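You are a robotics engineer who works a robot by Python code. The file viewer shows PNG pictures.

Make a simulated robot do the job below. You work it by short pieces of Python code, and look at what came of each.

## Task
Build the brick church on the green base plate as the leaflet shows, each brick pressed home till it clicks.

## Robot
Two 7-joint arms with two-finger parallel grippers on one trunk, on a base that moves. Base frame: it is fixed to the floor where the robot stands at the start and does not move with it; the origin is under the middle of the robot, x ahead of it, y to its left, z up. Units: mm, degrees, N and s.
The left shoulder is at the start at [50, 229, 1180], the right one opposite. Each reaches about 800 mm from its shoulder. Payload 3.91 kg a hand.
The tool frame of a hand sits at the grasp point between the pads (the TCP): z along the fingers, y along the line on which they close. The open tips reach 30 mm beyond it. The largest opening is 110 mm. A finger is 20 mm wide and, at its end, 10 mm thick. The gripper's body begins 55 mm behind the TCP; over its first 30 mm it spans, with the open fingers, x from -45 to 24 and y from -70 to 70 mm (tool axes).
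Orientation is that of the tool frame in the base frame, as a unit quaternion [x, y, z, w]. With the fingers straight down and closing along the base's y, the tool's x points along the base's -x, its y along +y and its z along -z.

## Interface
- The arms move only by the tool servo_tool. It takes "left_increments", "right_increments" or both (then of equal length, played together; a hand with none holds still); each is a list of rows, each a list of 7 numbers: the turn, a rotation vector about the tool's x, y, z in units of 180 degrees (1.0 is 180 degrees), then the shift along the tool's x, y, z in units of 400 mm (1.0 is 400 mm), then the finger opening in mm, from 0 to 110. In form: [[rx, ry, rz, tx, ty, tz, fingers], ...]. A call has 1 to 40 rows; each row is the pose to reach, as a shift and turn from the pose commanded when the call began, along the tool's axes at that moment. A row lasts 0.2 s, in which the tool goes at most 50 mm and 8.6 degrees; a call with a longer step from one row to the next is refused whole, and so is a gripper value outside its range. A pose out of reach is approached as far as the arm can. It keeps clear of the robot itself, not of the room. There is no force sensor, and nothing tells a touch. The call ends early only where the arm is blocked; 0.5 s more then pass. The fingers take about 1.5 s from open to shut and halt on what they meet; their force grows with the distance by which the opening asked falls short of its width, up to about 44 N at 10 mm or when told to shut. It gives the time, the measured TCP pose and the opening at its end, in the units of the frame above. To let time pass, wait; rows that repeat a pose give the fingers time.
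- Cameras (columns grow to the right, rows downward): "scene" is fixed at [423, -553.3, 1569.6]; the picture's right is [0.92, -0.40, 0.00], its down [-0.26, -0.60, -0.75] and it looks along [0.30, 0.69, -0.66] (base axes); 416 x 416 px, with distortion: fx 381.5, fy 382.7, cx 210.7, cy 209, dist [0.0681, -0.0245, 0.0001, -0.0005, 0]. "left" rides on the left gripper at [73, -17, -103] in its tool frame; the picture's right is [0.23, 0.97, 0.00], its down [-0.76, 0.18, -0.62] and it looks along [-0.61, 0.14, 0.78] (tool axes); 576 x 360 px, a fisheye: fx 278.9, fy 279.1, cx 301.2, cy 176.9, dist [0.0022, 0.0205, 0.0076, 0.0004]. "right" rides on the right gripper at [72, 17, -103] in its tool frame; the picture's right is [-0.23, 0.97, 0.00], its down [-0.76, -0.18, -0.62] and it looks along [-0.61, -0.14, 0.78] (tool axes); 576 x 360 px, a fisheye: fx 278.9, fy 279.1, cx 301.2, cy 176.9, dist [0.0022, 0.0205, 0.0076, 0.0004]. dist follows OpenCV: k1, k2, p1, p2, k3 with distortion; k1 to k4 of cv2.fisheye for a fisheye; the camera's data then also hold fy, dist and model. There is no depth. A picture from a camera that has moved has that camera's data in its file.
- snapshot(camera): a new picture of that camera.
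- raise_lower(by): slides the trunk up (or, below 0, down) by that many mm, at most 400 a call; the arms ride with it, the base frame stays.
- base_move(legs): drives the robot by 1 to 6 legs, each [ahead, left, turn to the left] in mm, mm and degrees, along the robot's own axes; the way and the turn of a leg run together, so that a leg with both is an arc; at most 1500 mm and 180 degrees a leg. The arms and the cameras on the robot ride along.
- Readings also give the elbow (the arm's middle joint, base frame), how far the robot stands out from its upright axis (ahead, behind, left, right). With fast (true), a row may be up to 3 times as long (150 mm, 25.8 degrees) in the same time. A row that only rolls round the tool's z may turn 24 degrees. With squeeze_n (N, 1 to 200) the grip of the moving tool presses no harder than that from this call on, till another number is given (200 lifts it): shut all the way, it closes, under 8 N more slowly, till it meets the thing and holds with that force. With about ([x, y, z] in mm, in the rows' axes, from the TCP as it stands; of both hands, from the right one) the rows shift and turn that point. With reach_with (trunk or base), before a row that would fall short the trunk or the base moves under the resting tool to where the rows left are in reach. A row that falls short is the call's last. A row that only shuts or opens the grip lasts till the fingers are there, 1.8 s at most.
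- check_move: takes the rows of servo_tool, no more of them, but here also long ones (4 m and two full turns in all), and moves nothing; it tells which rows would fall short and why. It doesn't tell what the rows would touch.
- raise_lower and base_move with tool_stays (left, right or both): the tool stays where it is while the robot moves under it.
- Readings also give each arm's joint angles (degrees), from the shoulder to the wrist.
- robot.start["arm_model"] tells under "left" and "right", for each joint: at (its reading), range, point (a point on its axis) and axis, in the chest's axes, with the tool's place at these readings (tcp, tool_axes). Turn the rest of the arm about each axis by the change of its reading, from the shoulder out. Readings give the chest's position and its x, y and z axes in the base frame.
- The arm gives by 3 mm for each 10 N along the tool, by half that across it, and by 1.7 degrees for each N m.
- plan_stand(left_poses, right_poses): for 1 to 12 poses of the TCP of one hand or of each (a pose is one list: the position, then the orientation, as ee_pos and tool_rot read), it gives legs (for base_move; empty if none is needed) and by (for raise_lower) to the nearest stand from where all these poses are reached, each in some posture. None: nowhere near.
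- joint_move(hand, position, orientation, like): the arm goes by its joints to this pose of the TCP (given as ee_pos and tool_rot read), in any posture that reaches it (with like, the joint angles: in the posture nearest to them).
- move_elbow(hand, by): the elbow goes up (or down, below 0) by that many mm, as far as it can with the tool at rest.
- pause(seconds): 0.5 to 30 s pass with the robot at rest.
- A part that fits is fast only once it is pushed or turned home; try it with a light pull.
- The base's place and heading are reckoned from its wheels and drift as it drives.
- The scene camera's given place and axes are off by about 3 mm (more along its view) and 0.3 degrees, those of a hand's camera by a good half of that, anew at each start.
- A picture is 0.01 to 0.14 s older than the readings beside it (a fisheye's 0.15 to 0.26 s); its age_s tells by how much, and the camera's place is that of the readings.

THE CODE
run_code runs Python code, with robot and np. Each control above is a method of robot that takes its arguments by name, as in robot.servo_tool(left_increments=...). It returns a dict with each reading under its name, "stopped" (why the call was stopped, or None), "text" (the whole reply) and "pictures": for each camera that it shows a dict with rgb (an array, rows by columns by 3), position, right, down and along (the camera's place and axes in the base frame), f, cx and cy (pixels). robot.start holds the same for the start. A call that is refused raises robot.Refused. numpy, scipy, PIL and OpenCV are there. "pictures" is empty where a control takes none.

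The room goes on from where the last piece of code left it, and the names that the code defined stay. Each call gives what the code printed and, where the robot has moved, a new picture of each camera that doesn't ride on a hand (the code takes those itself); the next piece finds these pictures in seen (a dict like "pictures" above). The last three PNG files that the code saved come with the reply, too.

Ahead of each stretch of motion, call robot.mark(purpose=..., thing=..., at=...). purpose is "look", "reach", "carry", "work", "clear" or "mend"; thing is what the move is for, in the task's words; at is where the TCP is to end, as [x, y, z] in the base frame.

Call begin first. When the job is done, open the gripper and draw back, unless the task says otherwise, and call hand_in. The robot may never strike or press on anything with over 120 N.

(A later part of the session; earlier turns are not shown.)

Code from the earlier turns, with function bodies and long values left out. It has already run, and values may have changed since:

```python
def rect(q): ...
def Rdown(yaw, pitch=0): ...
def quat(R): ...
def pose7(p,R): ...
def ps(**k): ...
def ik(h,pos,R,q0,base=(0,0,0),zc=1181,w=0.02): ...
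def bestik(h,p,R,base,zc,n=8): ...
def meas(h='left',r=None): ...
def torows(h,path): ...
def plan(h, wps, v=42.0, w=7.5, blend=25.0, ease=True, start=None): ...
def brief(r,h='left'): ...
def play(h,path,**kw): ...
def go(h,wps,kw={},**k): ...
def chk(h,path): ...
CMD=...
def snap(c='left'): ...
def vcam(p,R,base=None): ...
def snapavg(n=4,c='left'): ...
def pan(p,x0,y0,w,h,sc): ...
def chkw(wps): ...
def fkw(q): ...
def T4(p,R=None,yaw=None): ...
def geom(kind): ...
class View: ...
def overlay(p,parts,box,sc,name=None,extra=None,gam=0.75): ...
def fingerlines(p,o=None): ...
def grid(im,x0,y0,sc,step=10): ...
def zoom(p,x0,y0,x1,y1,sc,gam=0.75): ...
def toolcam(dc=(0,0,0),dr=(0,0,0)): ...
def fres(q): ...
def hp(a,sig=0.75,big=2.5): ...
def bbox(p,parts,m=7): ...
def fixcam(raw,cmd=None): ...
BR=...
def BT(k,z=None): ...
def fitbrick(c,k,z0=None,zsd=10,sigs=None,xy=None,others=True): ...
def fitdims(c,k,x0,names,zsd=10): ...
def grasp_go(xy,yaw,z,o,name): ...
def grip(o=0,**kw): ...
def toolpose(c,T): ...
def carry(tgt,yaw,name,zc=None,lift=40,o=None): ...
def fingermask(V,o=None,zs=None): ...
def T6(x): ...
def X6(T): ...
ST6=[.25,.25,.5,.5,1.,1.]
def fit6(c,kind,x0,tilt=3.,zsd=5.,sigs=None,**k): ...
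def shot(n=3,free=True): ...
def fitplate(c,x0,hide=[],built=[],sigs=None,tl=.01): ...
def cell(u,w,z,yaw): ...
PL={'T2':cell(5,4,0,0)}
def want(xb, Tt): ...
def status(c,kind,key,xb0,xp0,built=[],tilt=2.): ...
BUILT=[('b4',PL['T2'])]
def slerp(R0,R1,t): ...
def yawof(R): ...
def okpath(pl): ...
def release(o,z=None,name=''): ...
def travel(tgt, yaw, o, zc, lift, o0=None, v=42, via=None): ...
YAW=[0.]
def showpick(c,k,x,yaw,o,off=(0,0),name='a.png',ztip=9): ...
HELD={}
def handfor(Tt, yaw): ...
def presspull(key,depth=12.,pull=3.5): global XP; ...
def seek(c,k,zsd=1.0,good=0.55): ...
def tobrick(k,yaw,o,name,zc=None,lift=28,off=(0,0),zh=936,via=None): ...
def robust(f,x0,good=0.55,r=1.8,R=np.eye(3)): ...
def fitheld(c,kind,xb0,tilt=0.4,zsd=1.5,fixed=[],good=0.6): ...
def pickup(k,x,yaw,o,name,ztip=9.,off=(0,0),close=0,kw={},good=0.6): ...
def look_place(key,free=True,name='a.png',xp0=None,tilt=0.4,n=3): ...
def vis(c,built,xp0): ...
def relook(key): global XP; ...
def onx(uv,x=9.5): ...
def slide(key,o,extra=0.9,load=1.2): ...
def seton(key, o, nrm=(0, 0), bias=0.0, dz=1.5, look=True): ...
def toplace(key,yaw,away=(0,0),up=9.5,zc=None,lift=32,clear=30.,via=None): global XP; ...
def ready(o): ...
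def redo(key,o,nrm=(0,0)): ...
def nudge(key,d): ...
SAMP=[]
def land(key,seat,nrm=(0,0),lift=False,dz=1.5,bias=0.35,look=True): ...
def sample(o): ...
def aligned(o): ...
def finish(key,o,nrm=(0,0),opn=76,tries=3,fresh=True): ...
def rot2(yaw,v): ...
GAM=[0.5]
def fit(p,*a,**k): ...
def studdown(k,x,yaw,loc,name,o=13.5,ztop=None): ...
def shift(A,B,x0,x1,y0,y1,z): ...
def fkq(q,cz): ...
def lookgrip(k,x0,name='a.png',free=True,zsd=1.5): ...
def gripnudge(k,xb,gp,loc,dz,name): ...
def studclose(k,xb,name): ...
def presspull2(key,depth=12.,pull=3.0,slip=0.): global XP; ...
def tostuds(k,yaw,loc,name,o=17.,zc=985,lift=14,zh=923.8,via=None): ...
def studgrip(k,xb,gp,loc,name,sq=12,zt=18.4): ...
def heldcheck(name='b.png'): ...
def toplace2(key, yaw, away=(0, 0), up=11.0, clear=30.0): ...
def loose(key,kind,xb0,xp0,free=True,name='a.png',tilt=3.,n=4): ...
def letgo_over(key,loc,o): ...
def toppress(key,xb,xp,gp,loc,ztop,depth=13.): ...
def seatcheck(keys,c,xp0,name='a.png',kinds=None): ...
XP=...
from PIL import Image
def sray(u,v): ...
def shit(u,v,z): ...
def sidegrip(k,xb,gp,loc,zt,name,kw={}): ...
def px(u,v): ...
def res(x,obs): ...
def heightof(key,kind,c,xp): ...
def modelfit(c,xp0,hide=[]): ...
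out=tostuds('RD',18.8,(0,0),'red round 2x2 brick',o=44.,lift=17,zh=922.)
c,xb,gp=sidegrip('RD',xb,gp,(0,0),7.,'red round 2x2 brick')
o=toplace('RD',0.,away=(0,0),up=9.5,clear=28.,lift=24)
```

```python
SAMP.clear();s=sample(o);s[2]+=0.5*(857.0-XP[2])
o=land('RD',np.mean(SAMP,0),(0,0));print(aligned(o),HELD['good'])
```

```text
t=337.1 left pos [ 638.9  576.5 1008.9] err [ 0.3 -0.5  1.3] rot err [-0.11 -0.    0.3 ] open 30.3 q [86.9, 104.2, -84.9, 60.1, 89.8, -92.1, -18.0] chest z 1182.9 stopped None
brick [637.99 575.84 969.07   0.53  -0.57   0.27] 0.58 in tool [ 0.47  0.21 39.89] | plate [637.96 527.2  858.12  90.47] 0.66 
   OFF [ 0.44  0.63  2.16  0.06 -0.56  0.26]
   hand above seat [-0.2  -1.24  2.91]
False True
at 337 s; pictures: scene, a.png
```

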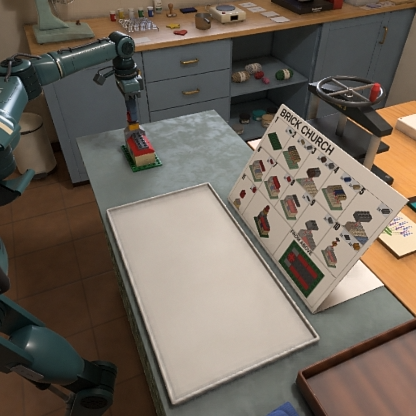

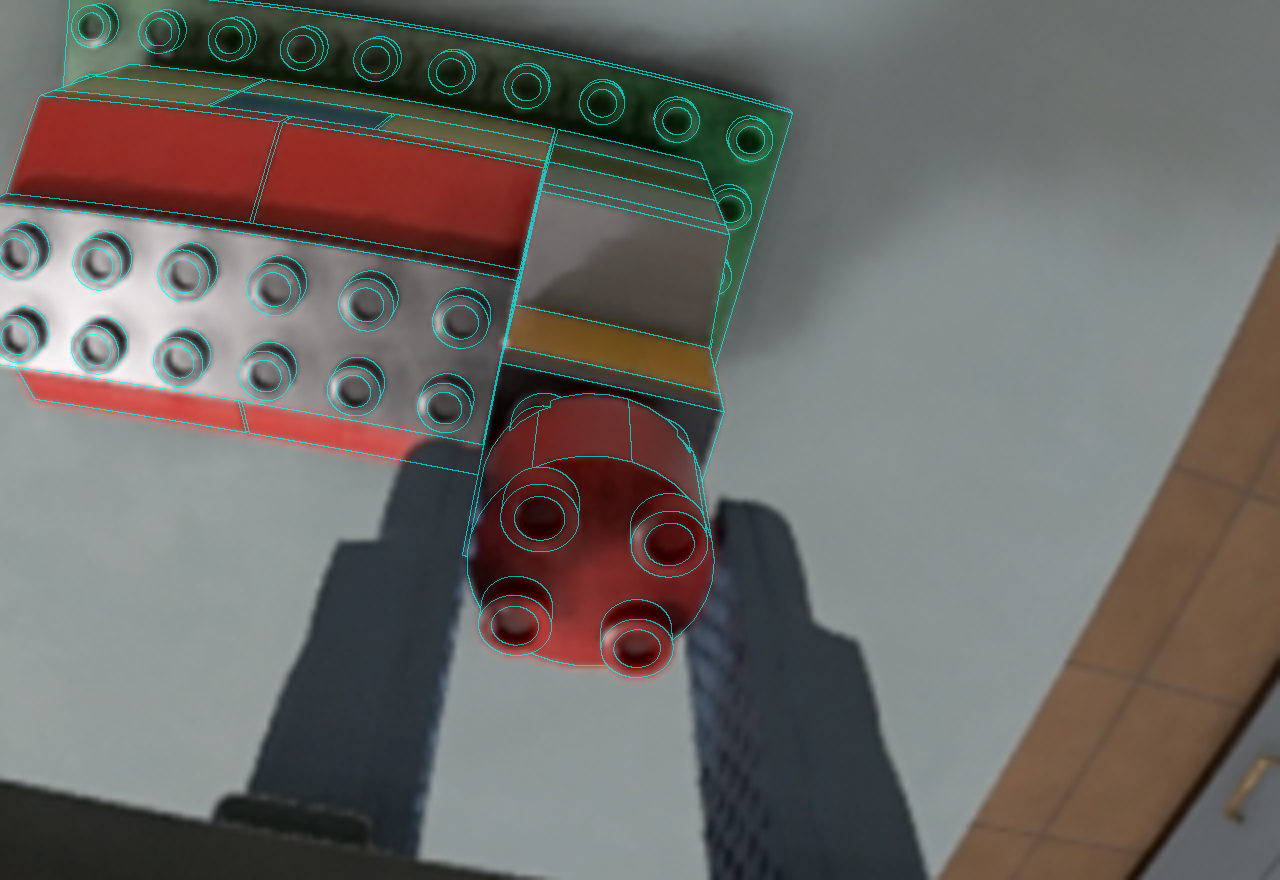

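```python
c=shot(8,False);xp0=HELD['xp'].copy();xb0=X6(T4(*c['tcp'])@HELD['HT'])
for g_ in (0.5,0.7,1.0,1.4):
    GAM[0]=g_
    xp,i2=fitplate(c,xp0,[('r2',T6(xb0))],BUILT,sigs=(0,)*10)
    Tp=T6(xp);top2=[(k,T) for k,T in BUILT if T[2,3]>80];rest=[(k,Tp@T) for k,T in BUILT if 40<T[2,3]<80]
    d,i3=fit(c,lambda x:[(k,T4([x[0],x[1],0])@Tp@T) for k,T in top2],[0,0],[.3,.3],fixed=rest,prior=[2,2],sigs=(0,)*10,hide=[('r2',T6(xb0))])
    xb,i1=fit(c,lambda x:[('r2',T6(x))],xb0,ST6,prior=[10,10,2,10,.3,.3],sigs=(0,)*14,fixed=[(k,Tp@T) for k,T in top2]+rest)
    o=xb-X6(Tp@PL['RD']);o[3]=(o[3]+45)%90-45
    print(g_,'OFF',o.round(2),round(i1['expl'],2),'top shift',d.round(2),round(i3['expl'],2),'in tool',toolpose(c,T6(xb))[:3,3].round(2))
GAM[0]=0.7
im=(c['rgb'].astype(np.float32)[70:150,255:345]/255)**0.55*255
Image.fromarray(np.clip(im*1.25,0,255).astype(np.uint8)).resize((90*13,80*13),Image.BICUBIC).save('a.png')
```

```text
0.5 OFF [ 0.44  0.65  2.16  0.07 -0.54  0.25] 0.57 top shift [-0.02 -0.31] 0.68 in tool [ 0.47  0.22 39.91]
0.7 OFF [ 0.47  0.66  2.15  0.1  -0.49  0.2 ] 0.58 top shift [-0.03 -0.33] 0.69 in tool [ 0.44  0.24 39.91]
1.0 OFF [ 0.49  0.67  2.19  0.07 -0.43  0.15] 0.6 top shift [-0.05 -0.31] 0.7 in tool [ 0.42  0.24 39.86]
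1.4 OFF [ 0.56  0.67  2.22  0.16 -0.41  0.03] 0.59 top shift [-0.09 -0.29] 0.68 in tool [ 0.34  0.24 39.83]
at 337 s; pictures: a.png
```

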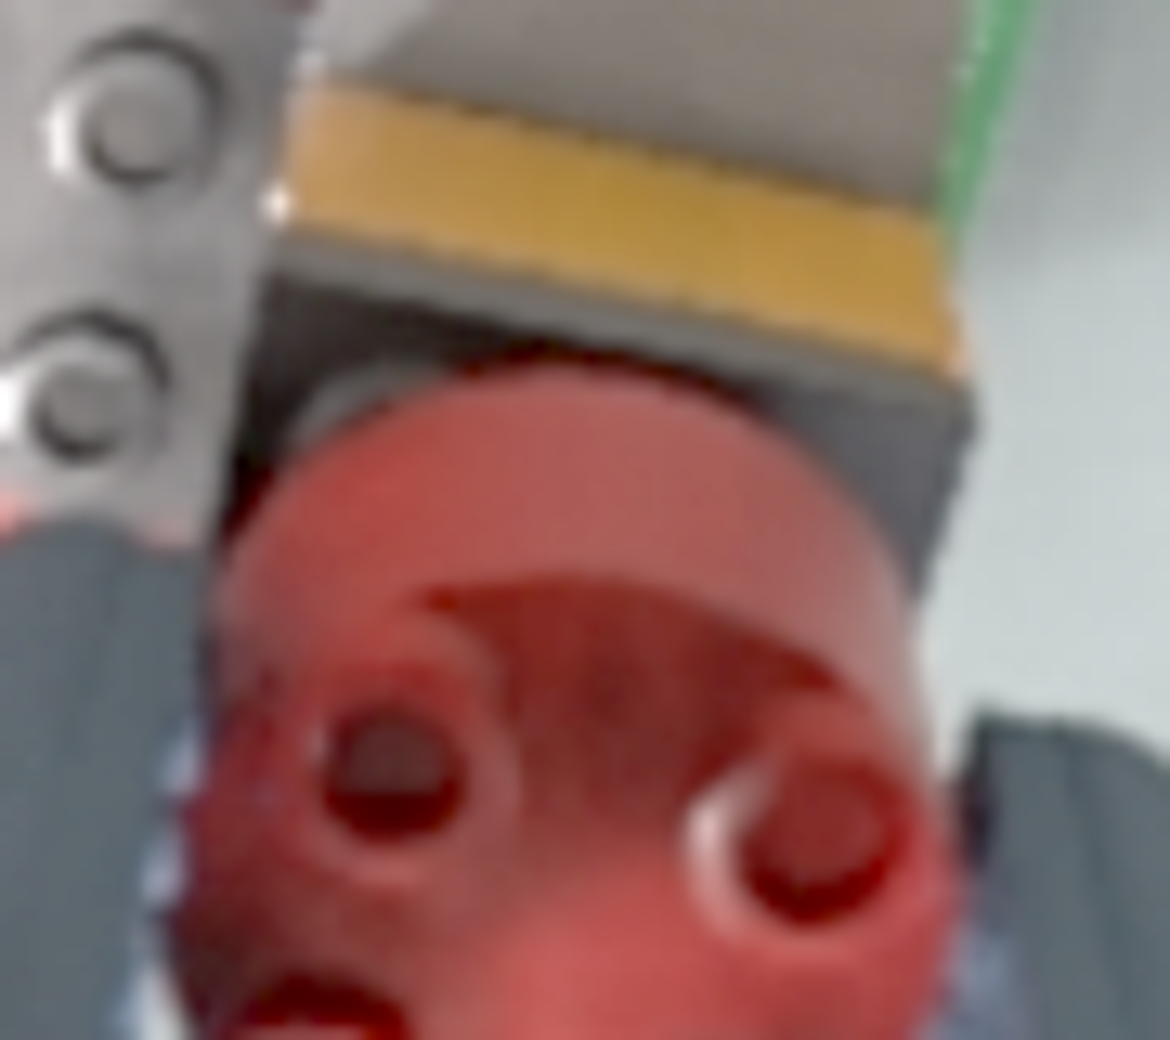

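```python
tgt=HELD['seat']+np.array([-0.1,-0.8,0]);tgt[2]=1005.8
o=land('RD',tgt,(0,0),lift=True);print(aligned(o),HELD['good'])
```

```text
t=338.5 left pos [ 639.   576.5 1008.8] err [0.5 0.3 1.5] rot err [0.   0.   0.18] open 30.3 q [86.7, 104.3, -84.8, 60.2, 89.8, -92.1, -17.9] chest z 1182.9 stopped None
brick [638.13 575.94 969.     0.47  -0.35   0.27] 0.58 in tool [ 0.47  0.28 39.88] | plate [638.15 528.01 858.09  90.39] 0.65 
   OFF [ 0.33 -0.08  2.11  0.08 -0.34  0.26]
   hand above seat [ 0.05 -0.48  3.07]
True True
at 339 s; pictures: scene, a.png
```

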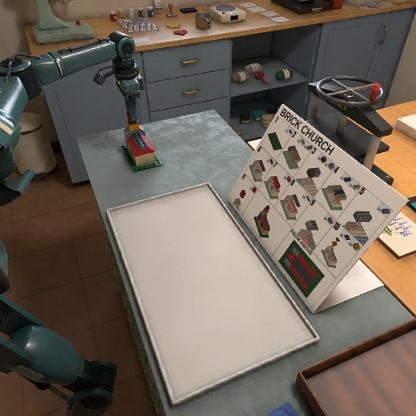

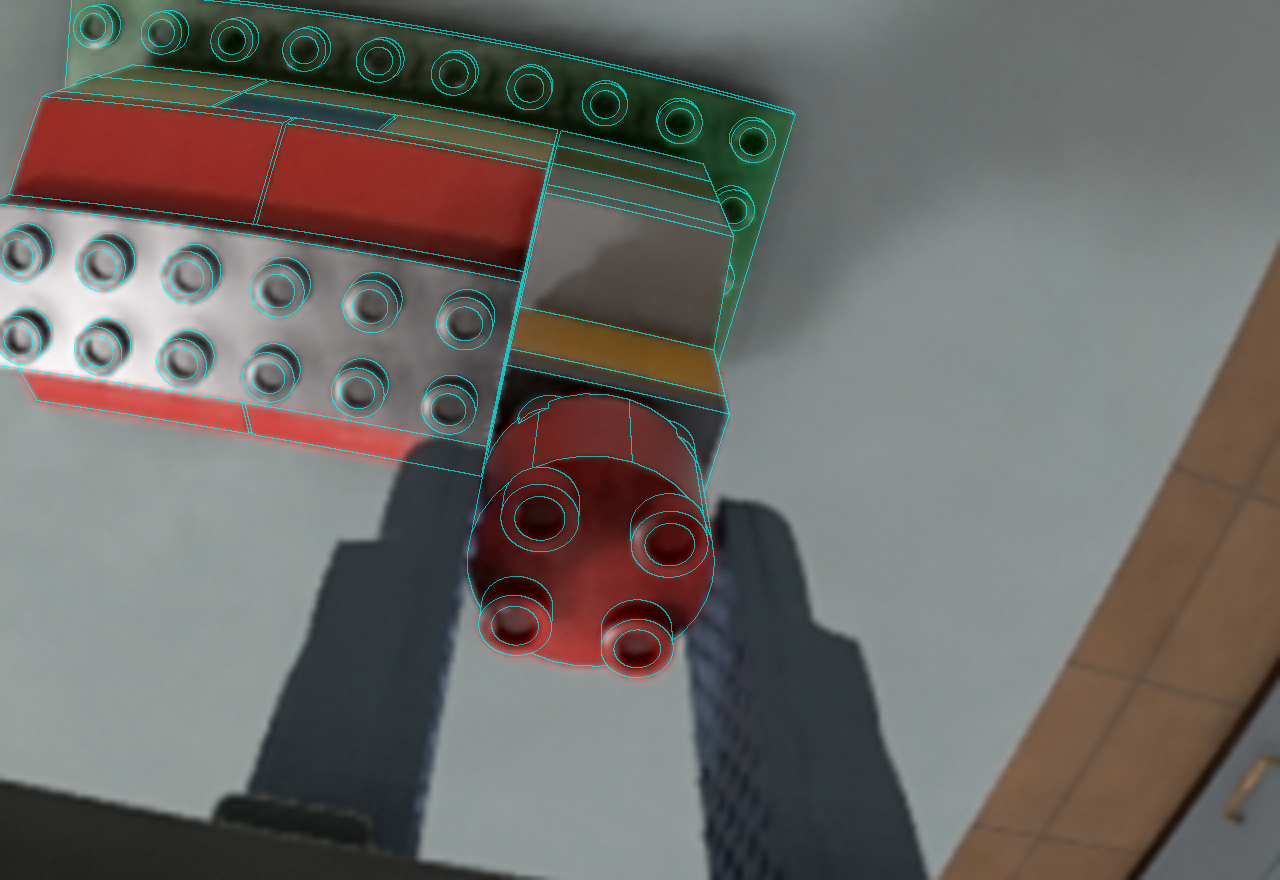

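```python
seat,R=HELD['seat'],HELD['R']
robot.mark(purpose='work',thing='press home and pull lightly: '+HELD['name'],at=seat.round(1).tolist())
pl=plan('left',[(seat-[0,0,11.],R,None,5)]);play('left',pl+[pl[-1]])
c,xb,xp,o=look_place('RD',free=False,xp0=HELD['xp'],tilt=1.0);print((c['pm']-seat).round(2));heightof('RD','r2',c,xp)
```

```text
t=339.8 left pos [ 638.   575.4 1004.6] err [-0.5 -0.8  9.3] rot err [ 0.23 -0.23  0.3 ] open 30.3 q [86.4, 104.2, -85.8, 60.0, 90.4, -90.8, -18.0] chest z 1182.0 stopped None
brick [637.96 576.21 965.9    0.61  -0.22   0.55] 0.57 in tool [ 0.91  0.19 39.39] | plate [638.39 528.61 858.3   90.46] 0.66 
   OFF [-0.02 -0.4  -1.2   0.15 -0.21  0.55]
[ 0.18 -0.29 -0.98]
   RD height -1.28 tilts [ 0.64 -0.73] 0.55
at 340 s; pictures: scene, a.png
```

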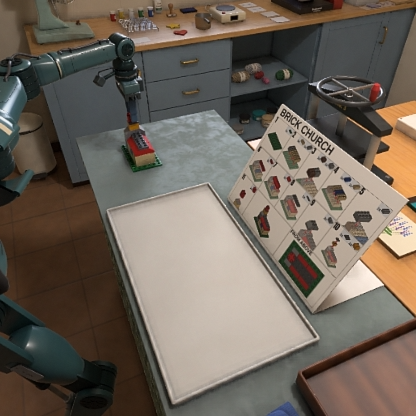

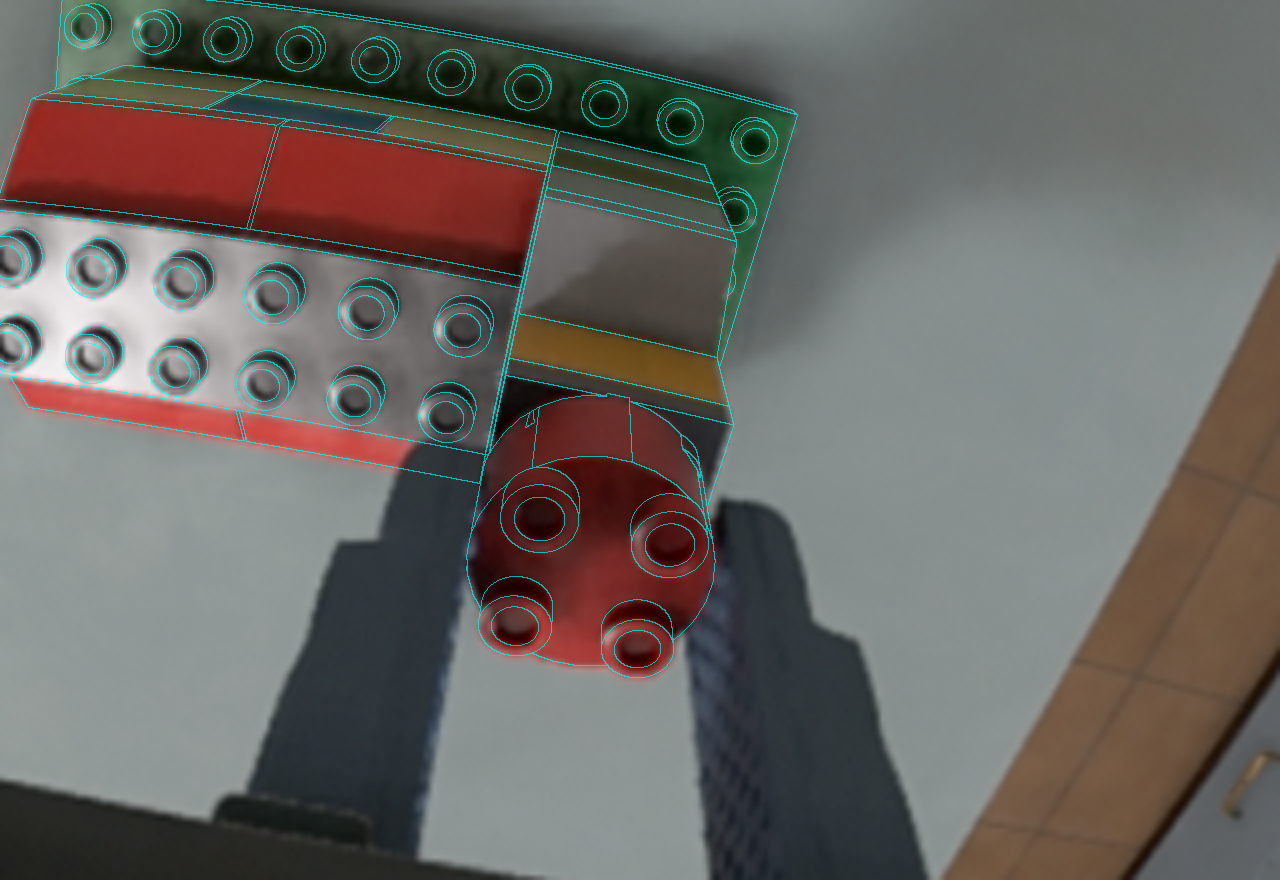

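```python
seat[2]-=0.9
robot.mark(purpose='work',thing='pull lightly: '+HELD['name'],at=(seat+[0,0,2.8]).round(1).tolist())
go('left',[(seat+[0,0,2.8],R,None,8)])
c,xb,xp,o=look_place('RD',free=False,xp0=np.array([638.3,528.5,860.5,90.45,0,0]),tilt=1.0);print((c['pm']-seat).round(2));heightof('RD','r2',c,xp)
```

```text
t=341.0 left pos [ 639.5  576.  1007. ] err [ 1.  -0.2 -1.2] rot err [0.11 0.   0.18] open 30.3 q [86.2, 104.3, -84.7, 60.5, 89.9, -91.8, -17.6] chest z 1181.9 stopped None
brick [638.65 576.43 967.35   0.25  -0.48   0.75] 0.55 in tool [ 0.77  0.15 39.59] | plate [638.78 528.91 859.59  90.36] 0.66 
   OFF [ 0.18 -0.48 -1.04 -0.12 -0.48  0.75]
[0.9  0.02 1.56]
   RD height -0.93 tilts [ 1.03 -0.73] 0.53
at 341 s; pictures: scene, a.png
```

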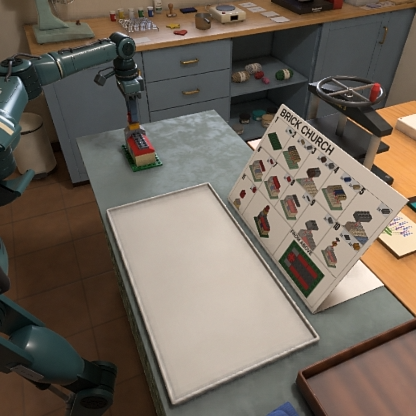

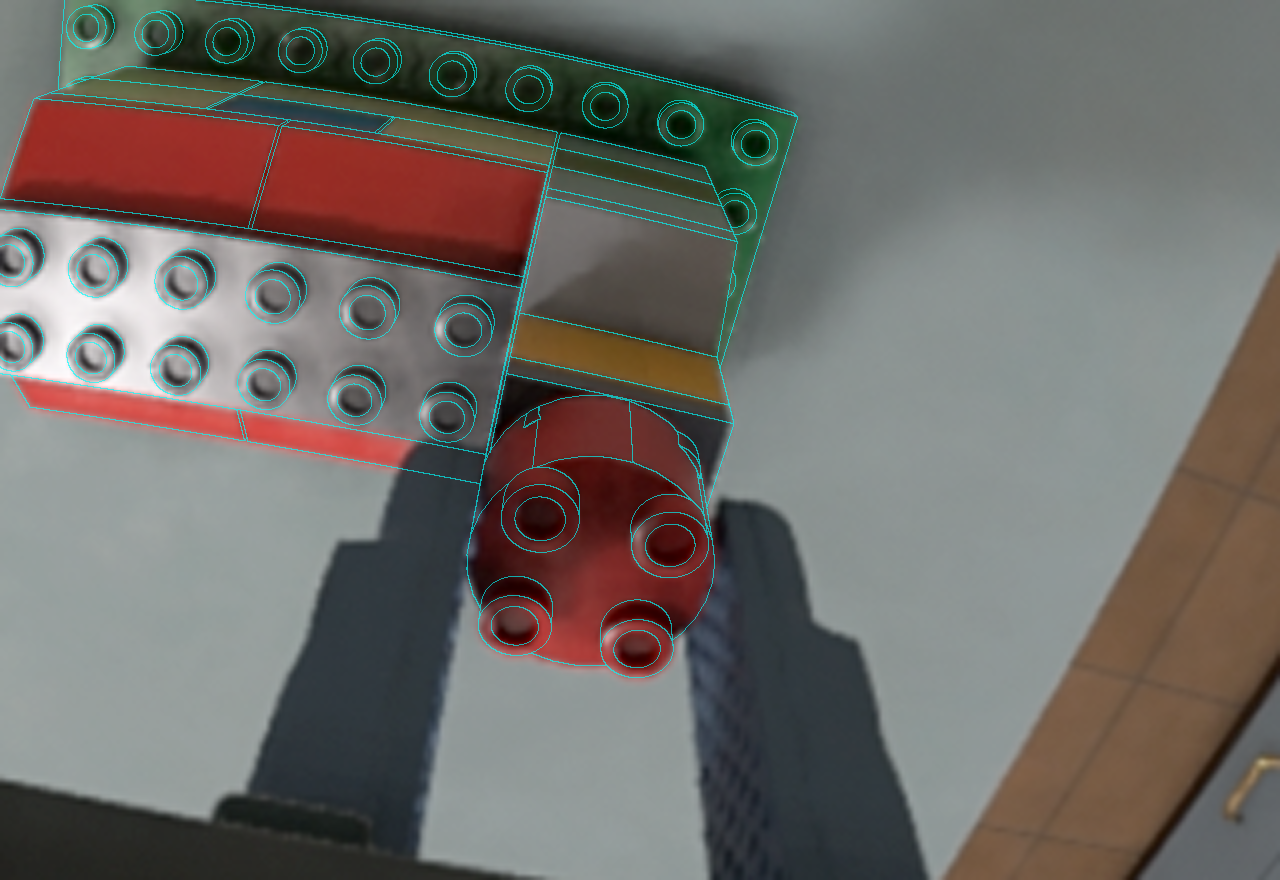

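```python
BUILT.append(('r2',PL['RD']))
p,R=CMD['left'];p0=np.r_[p[:2],seat[2]+0.2];end=np.array([550.,535.,1115.])
pl=[(p0,R,0),(p0,R,56)]+plan('left',[(p0+[0,0,36],R,66,18),(end,R,100,36)],start=(p0,R,56))
if okpath(pl):
    robot.mark(purpose='clear',thing='finished brick church',at=end.tolist())
    play('left',pl)
    c=shot(8);xp=seatcheck(['P26','GS1','GS2','OR','P22','RD'],c,np.array([638.3,528.5,857.,90.4,0,0]),name=None)
    overlay(c,[('g10',T6(xp))]+[(k,T6(xp)@T) for k,T in BUILT],(210,20,410,190),6,'a.png')
    Image.fromarray(np.clip((c['rgb'][20:190,210:410].astype(np.float32)/255)**0.7*280,0,255).astype(np.uint8)).resize((1200,1020),Image.LANCZOS).save('b.png')
    ims=[robot.snapshot(camera='scene')['pictures']['scene']['rgb'].astype(np.float32) for _ in range(8)]
    s=np.mean(ims,0);Image.fromarray(s.astype(np.uint8)).resize((1248,1248),Image.LANCZOS).save('c.png')
```

```text
t=343.7 left pos [ 551.2  533.2 1113.4] err [ 1.2 -1.8 -1.6] rot err [ 0.12 -0.23  0.18] open 100.5 q [78.7, 122.4, -65.6, 86.2, 95.0, -104.8, -8.1] chest z 1185.6 stopped None
plate [639.58 528.45 858.56  90.54] 0.62
   P26 height 0.17 tilts [-0.91  0.03] sd [0.12 0.32 0.14] 0.74
   GS1 height 1.71 tilts [ 0.02 -1.07] sd [1.21 3.16 1.36] 0.7
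   GS2 height 0.6 tilts [9.57 1.42] sd [0.41 1.03 0.93] 0.55
   OR height 1.4 tilts [-1.74 -0.57] sd [0.54 1.28 0.68] 0.77
   P22 height 0.36 tilts [ 0.52 -1.26] sd [0.29 0.78 0.93] 0.83
   RD height -0.5 tilts [0.31 0.61] sd [0.16 0.31 0.19] 0.83
at 344 s; pictures: scene, a.png, b.png, c.png
```

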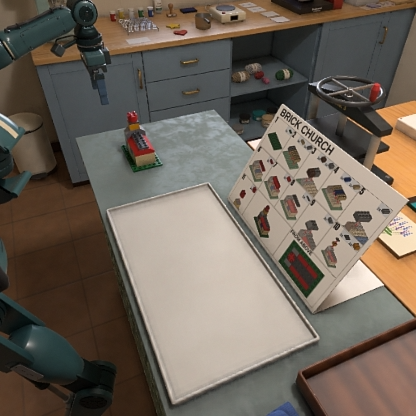

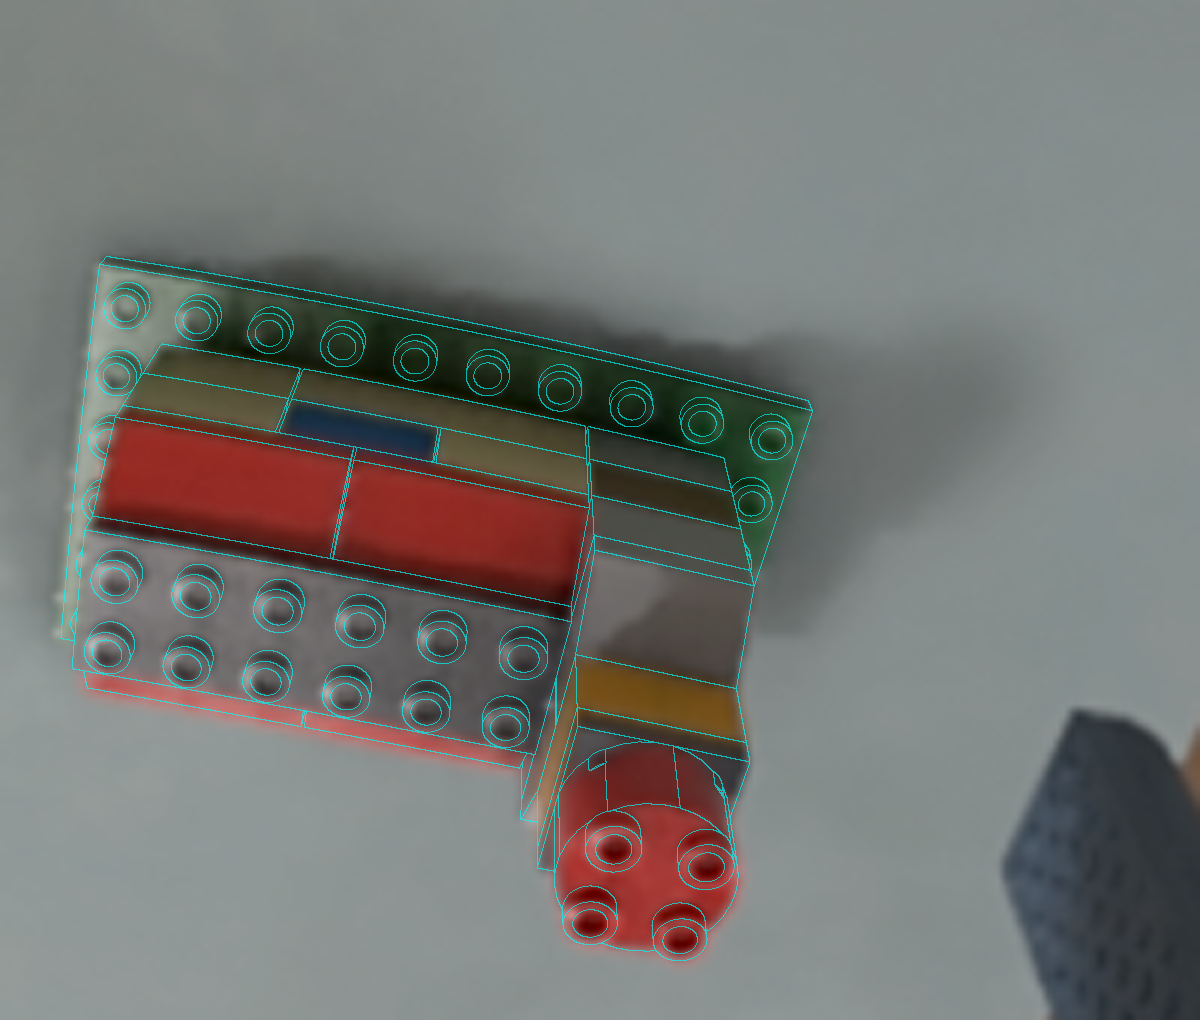

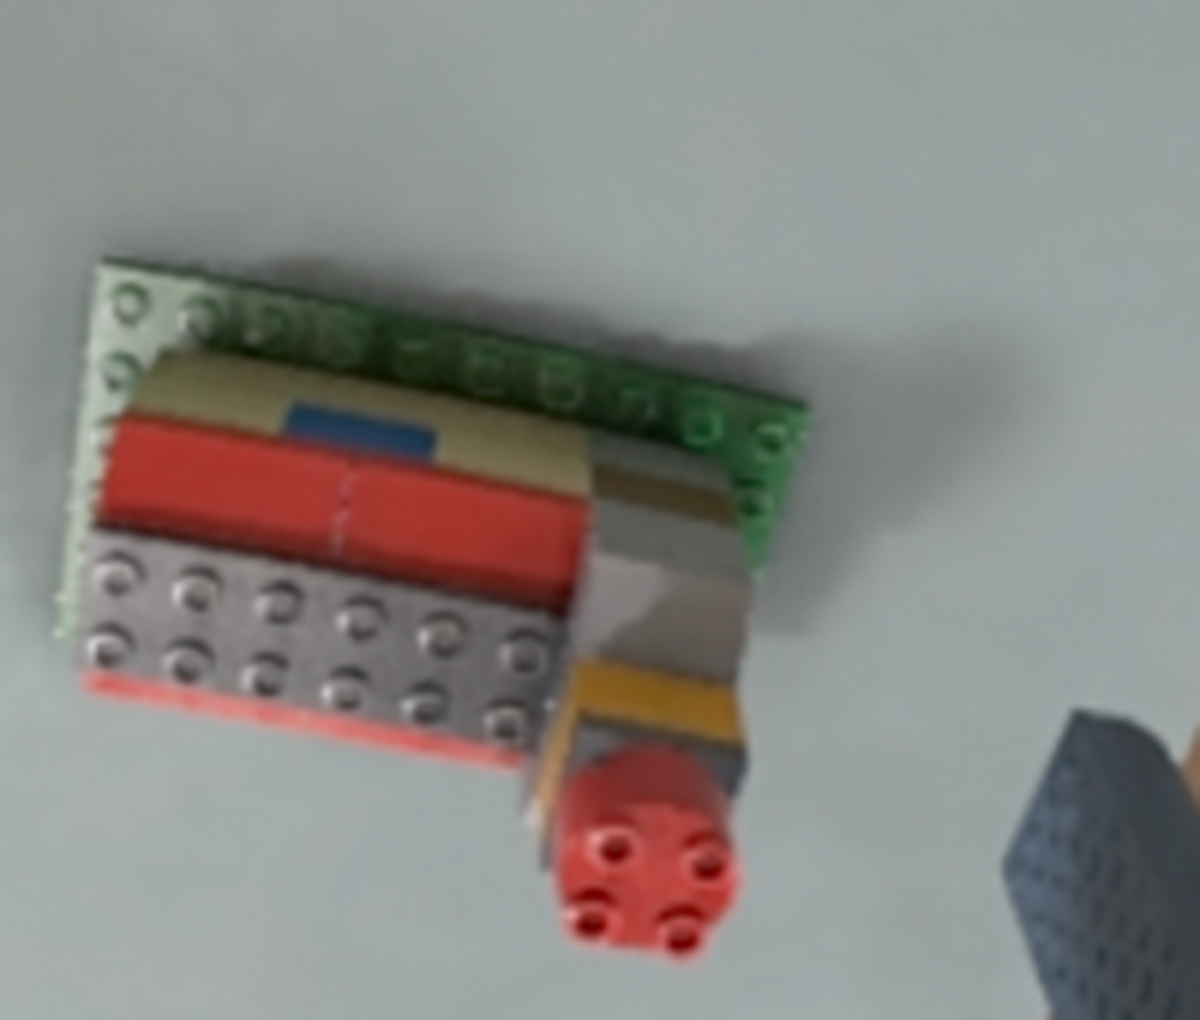

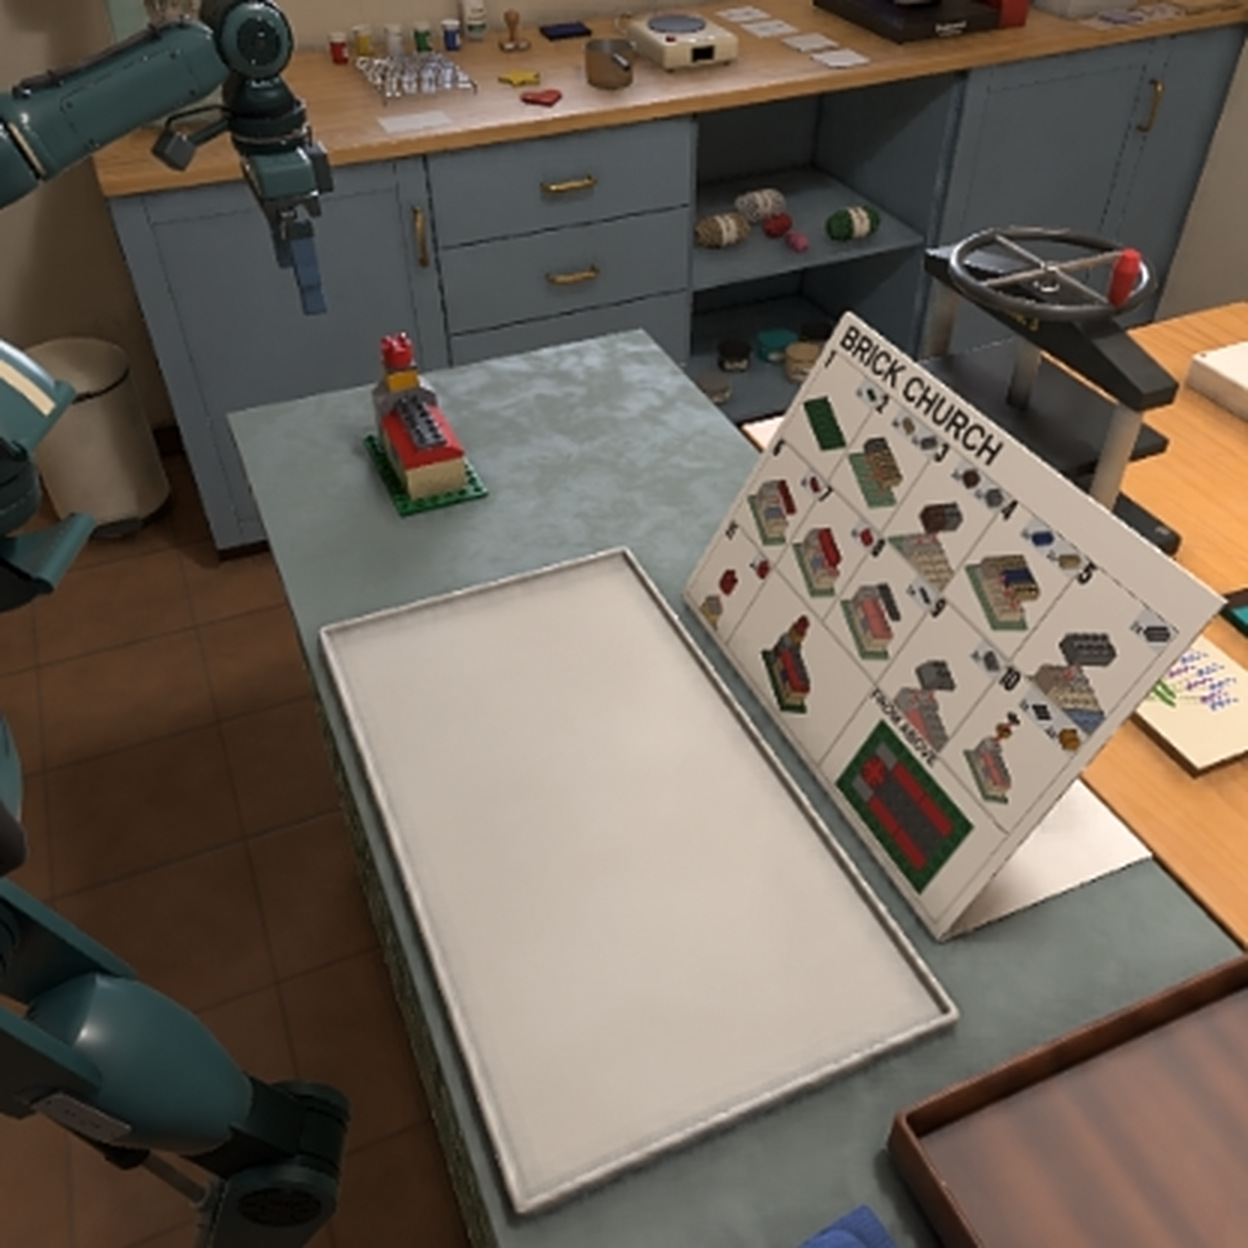

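Request:
hand_in()

```text
Handed in.
```

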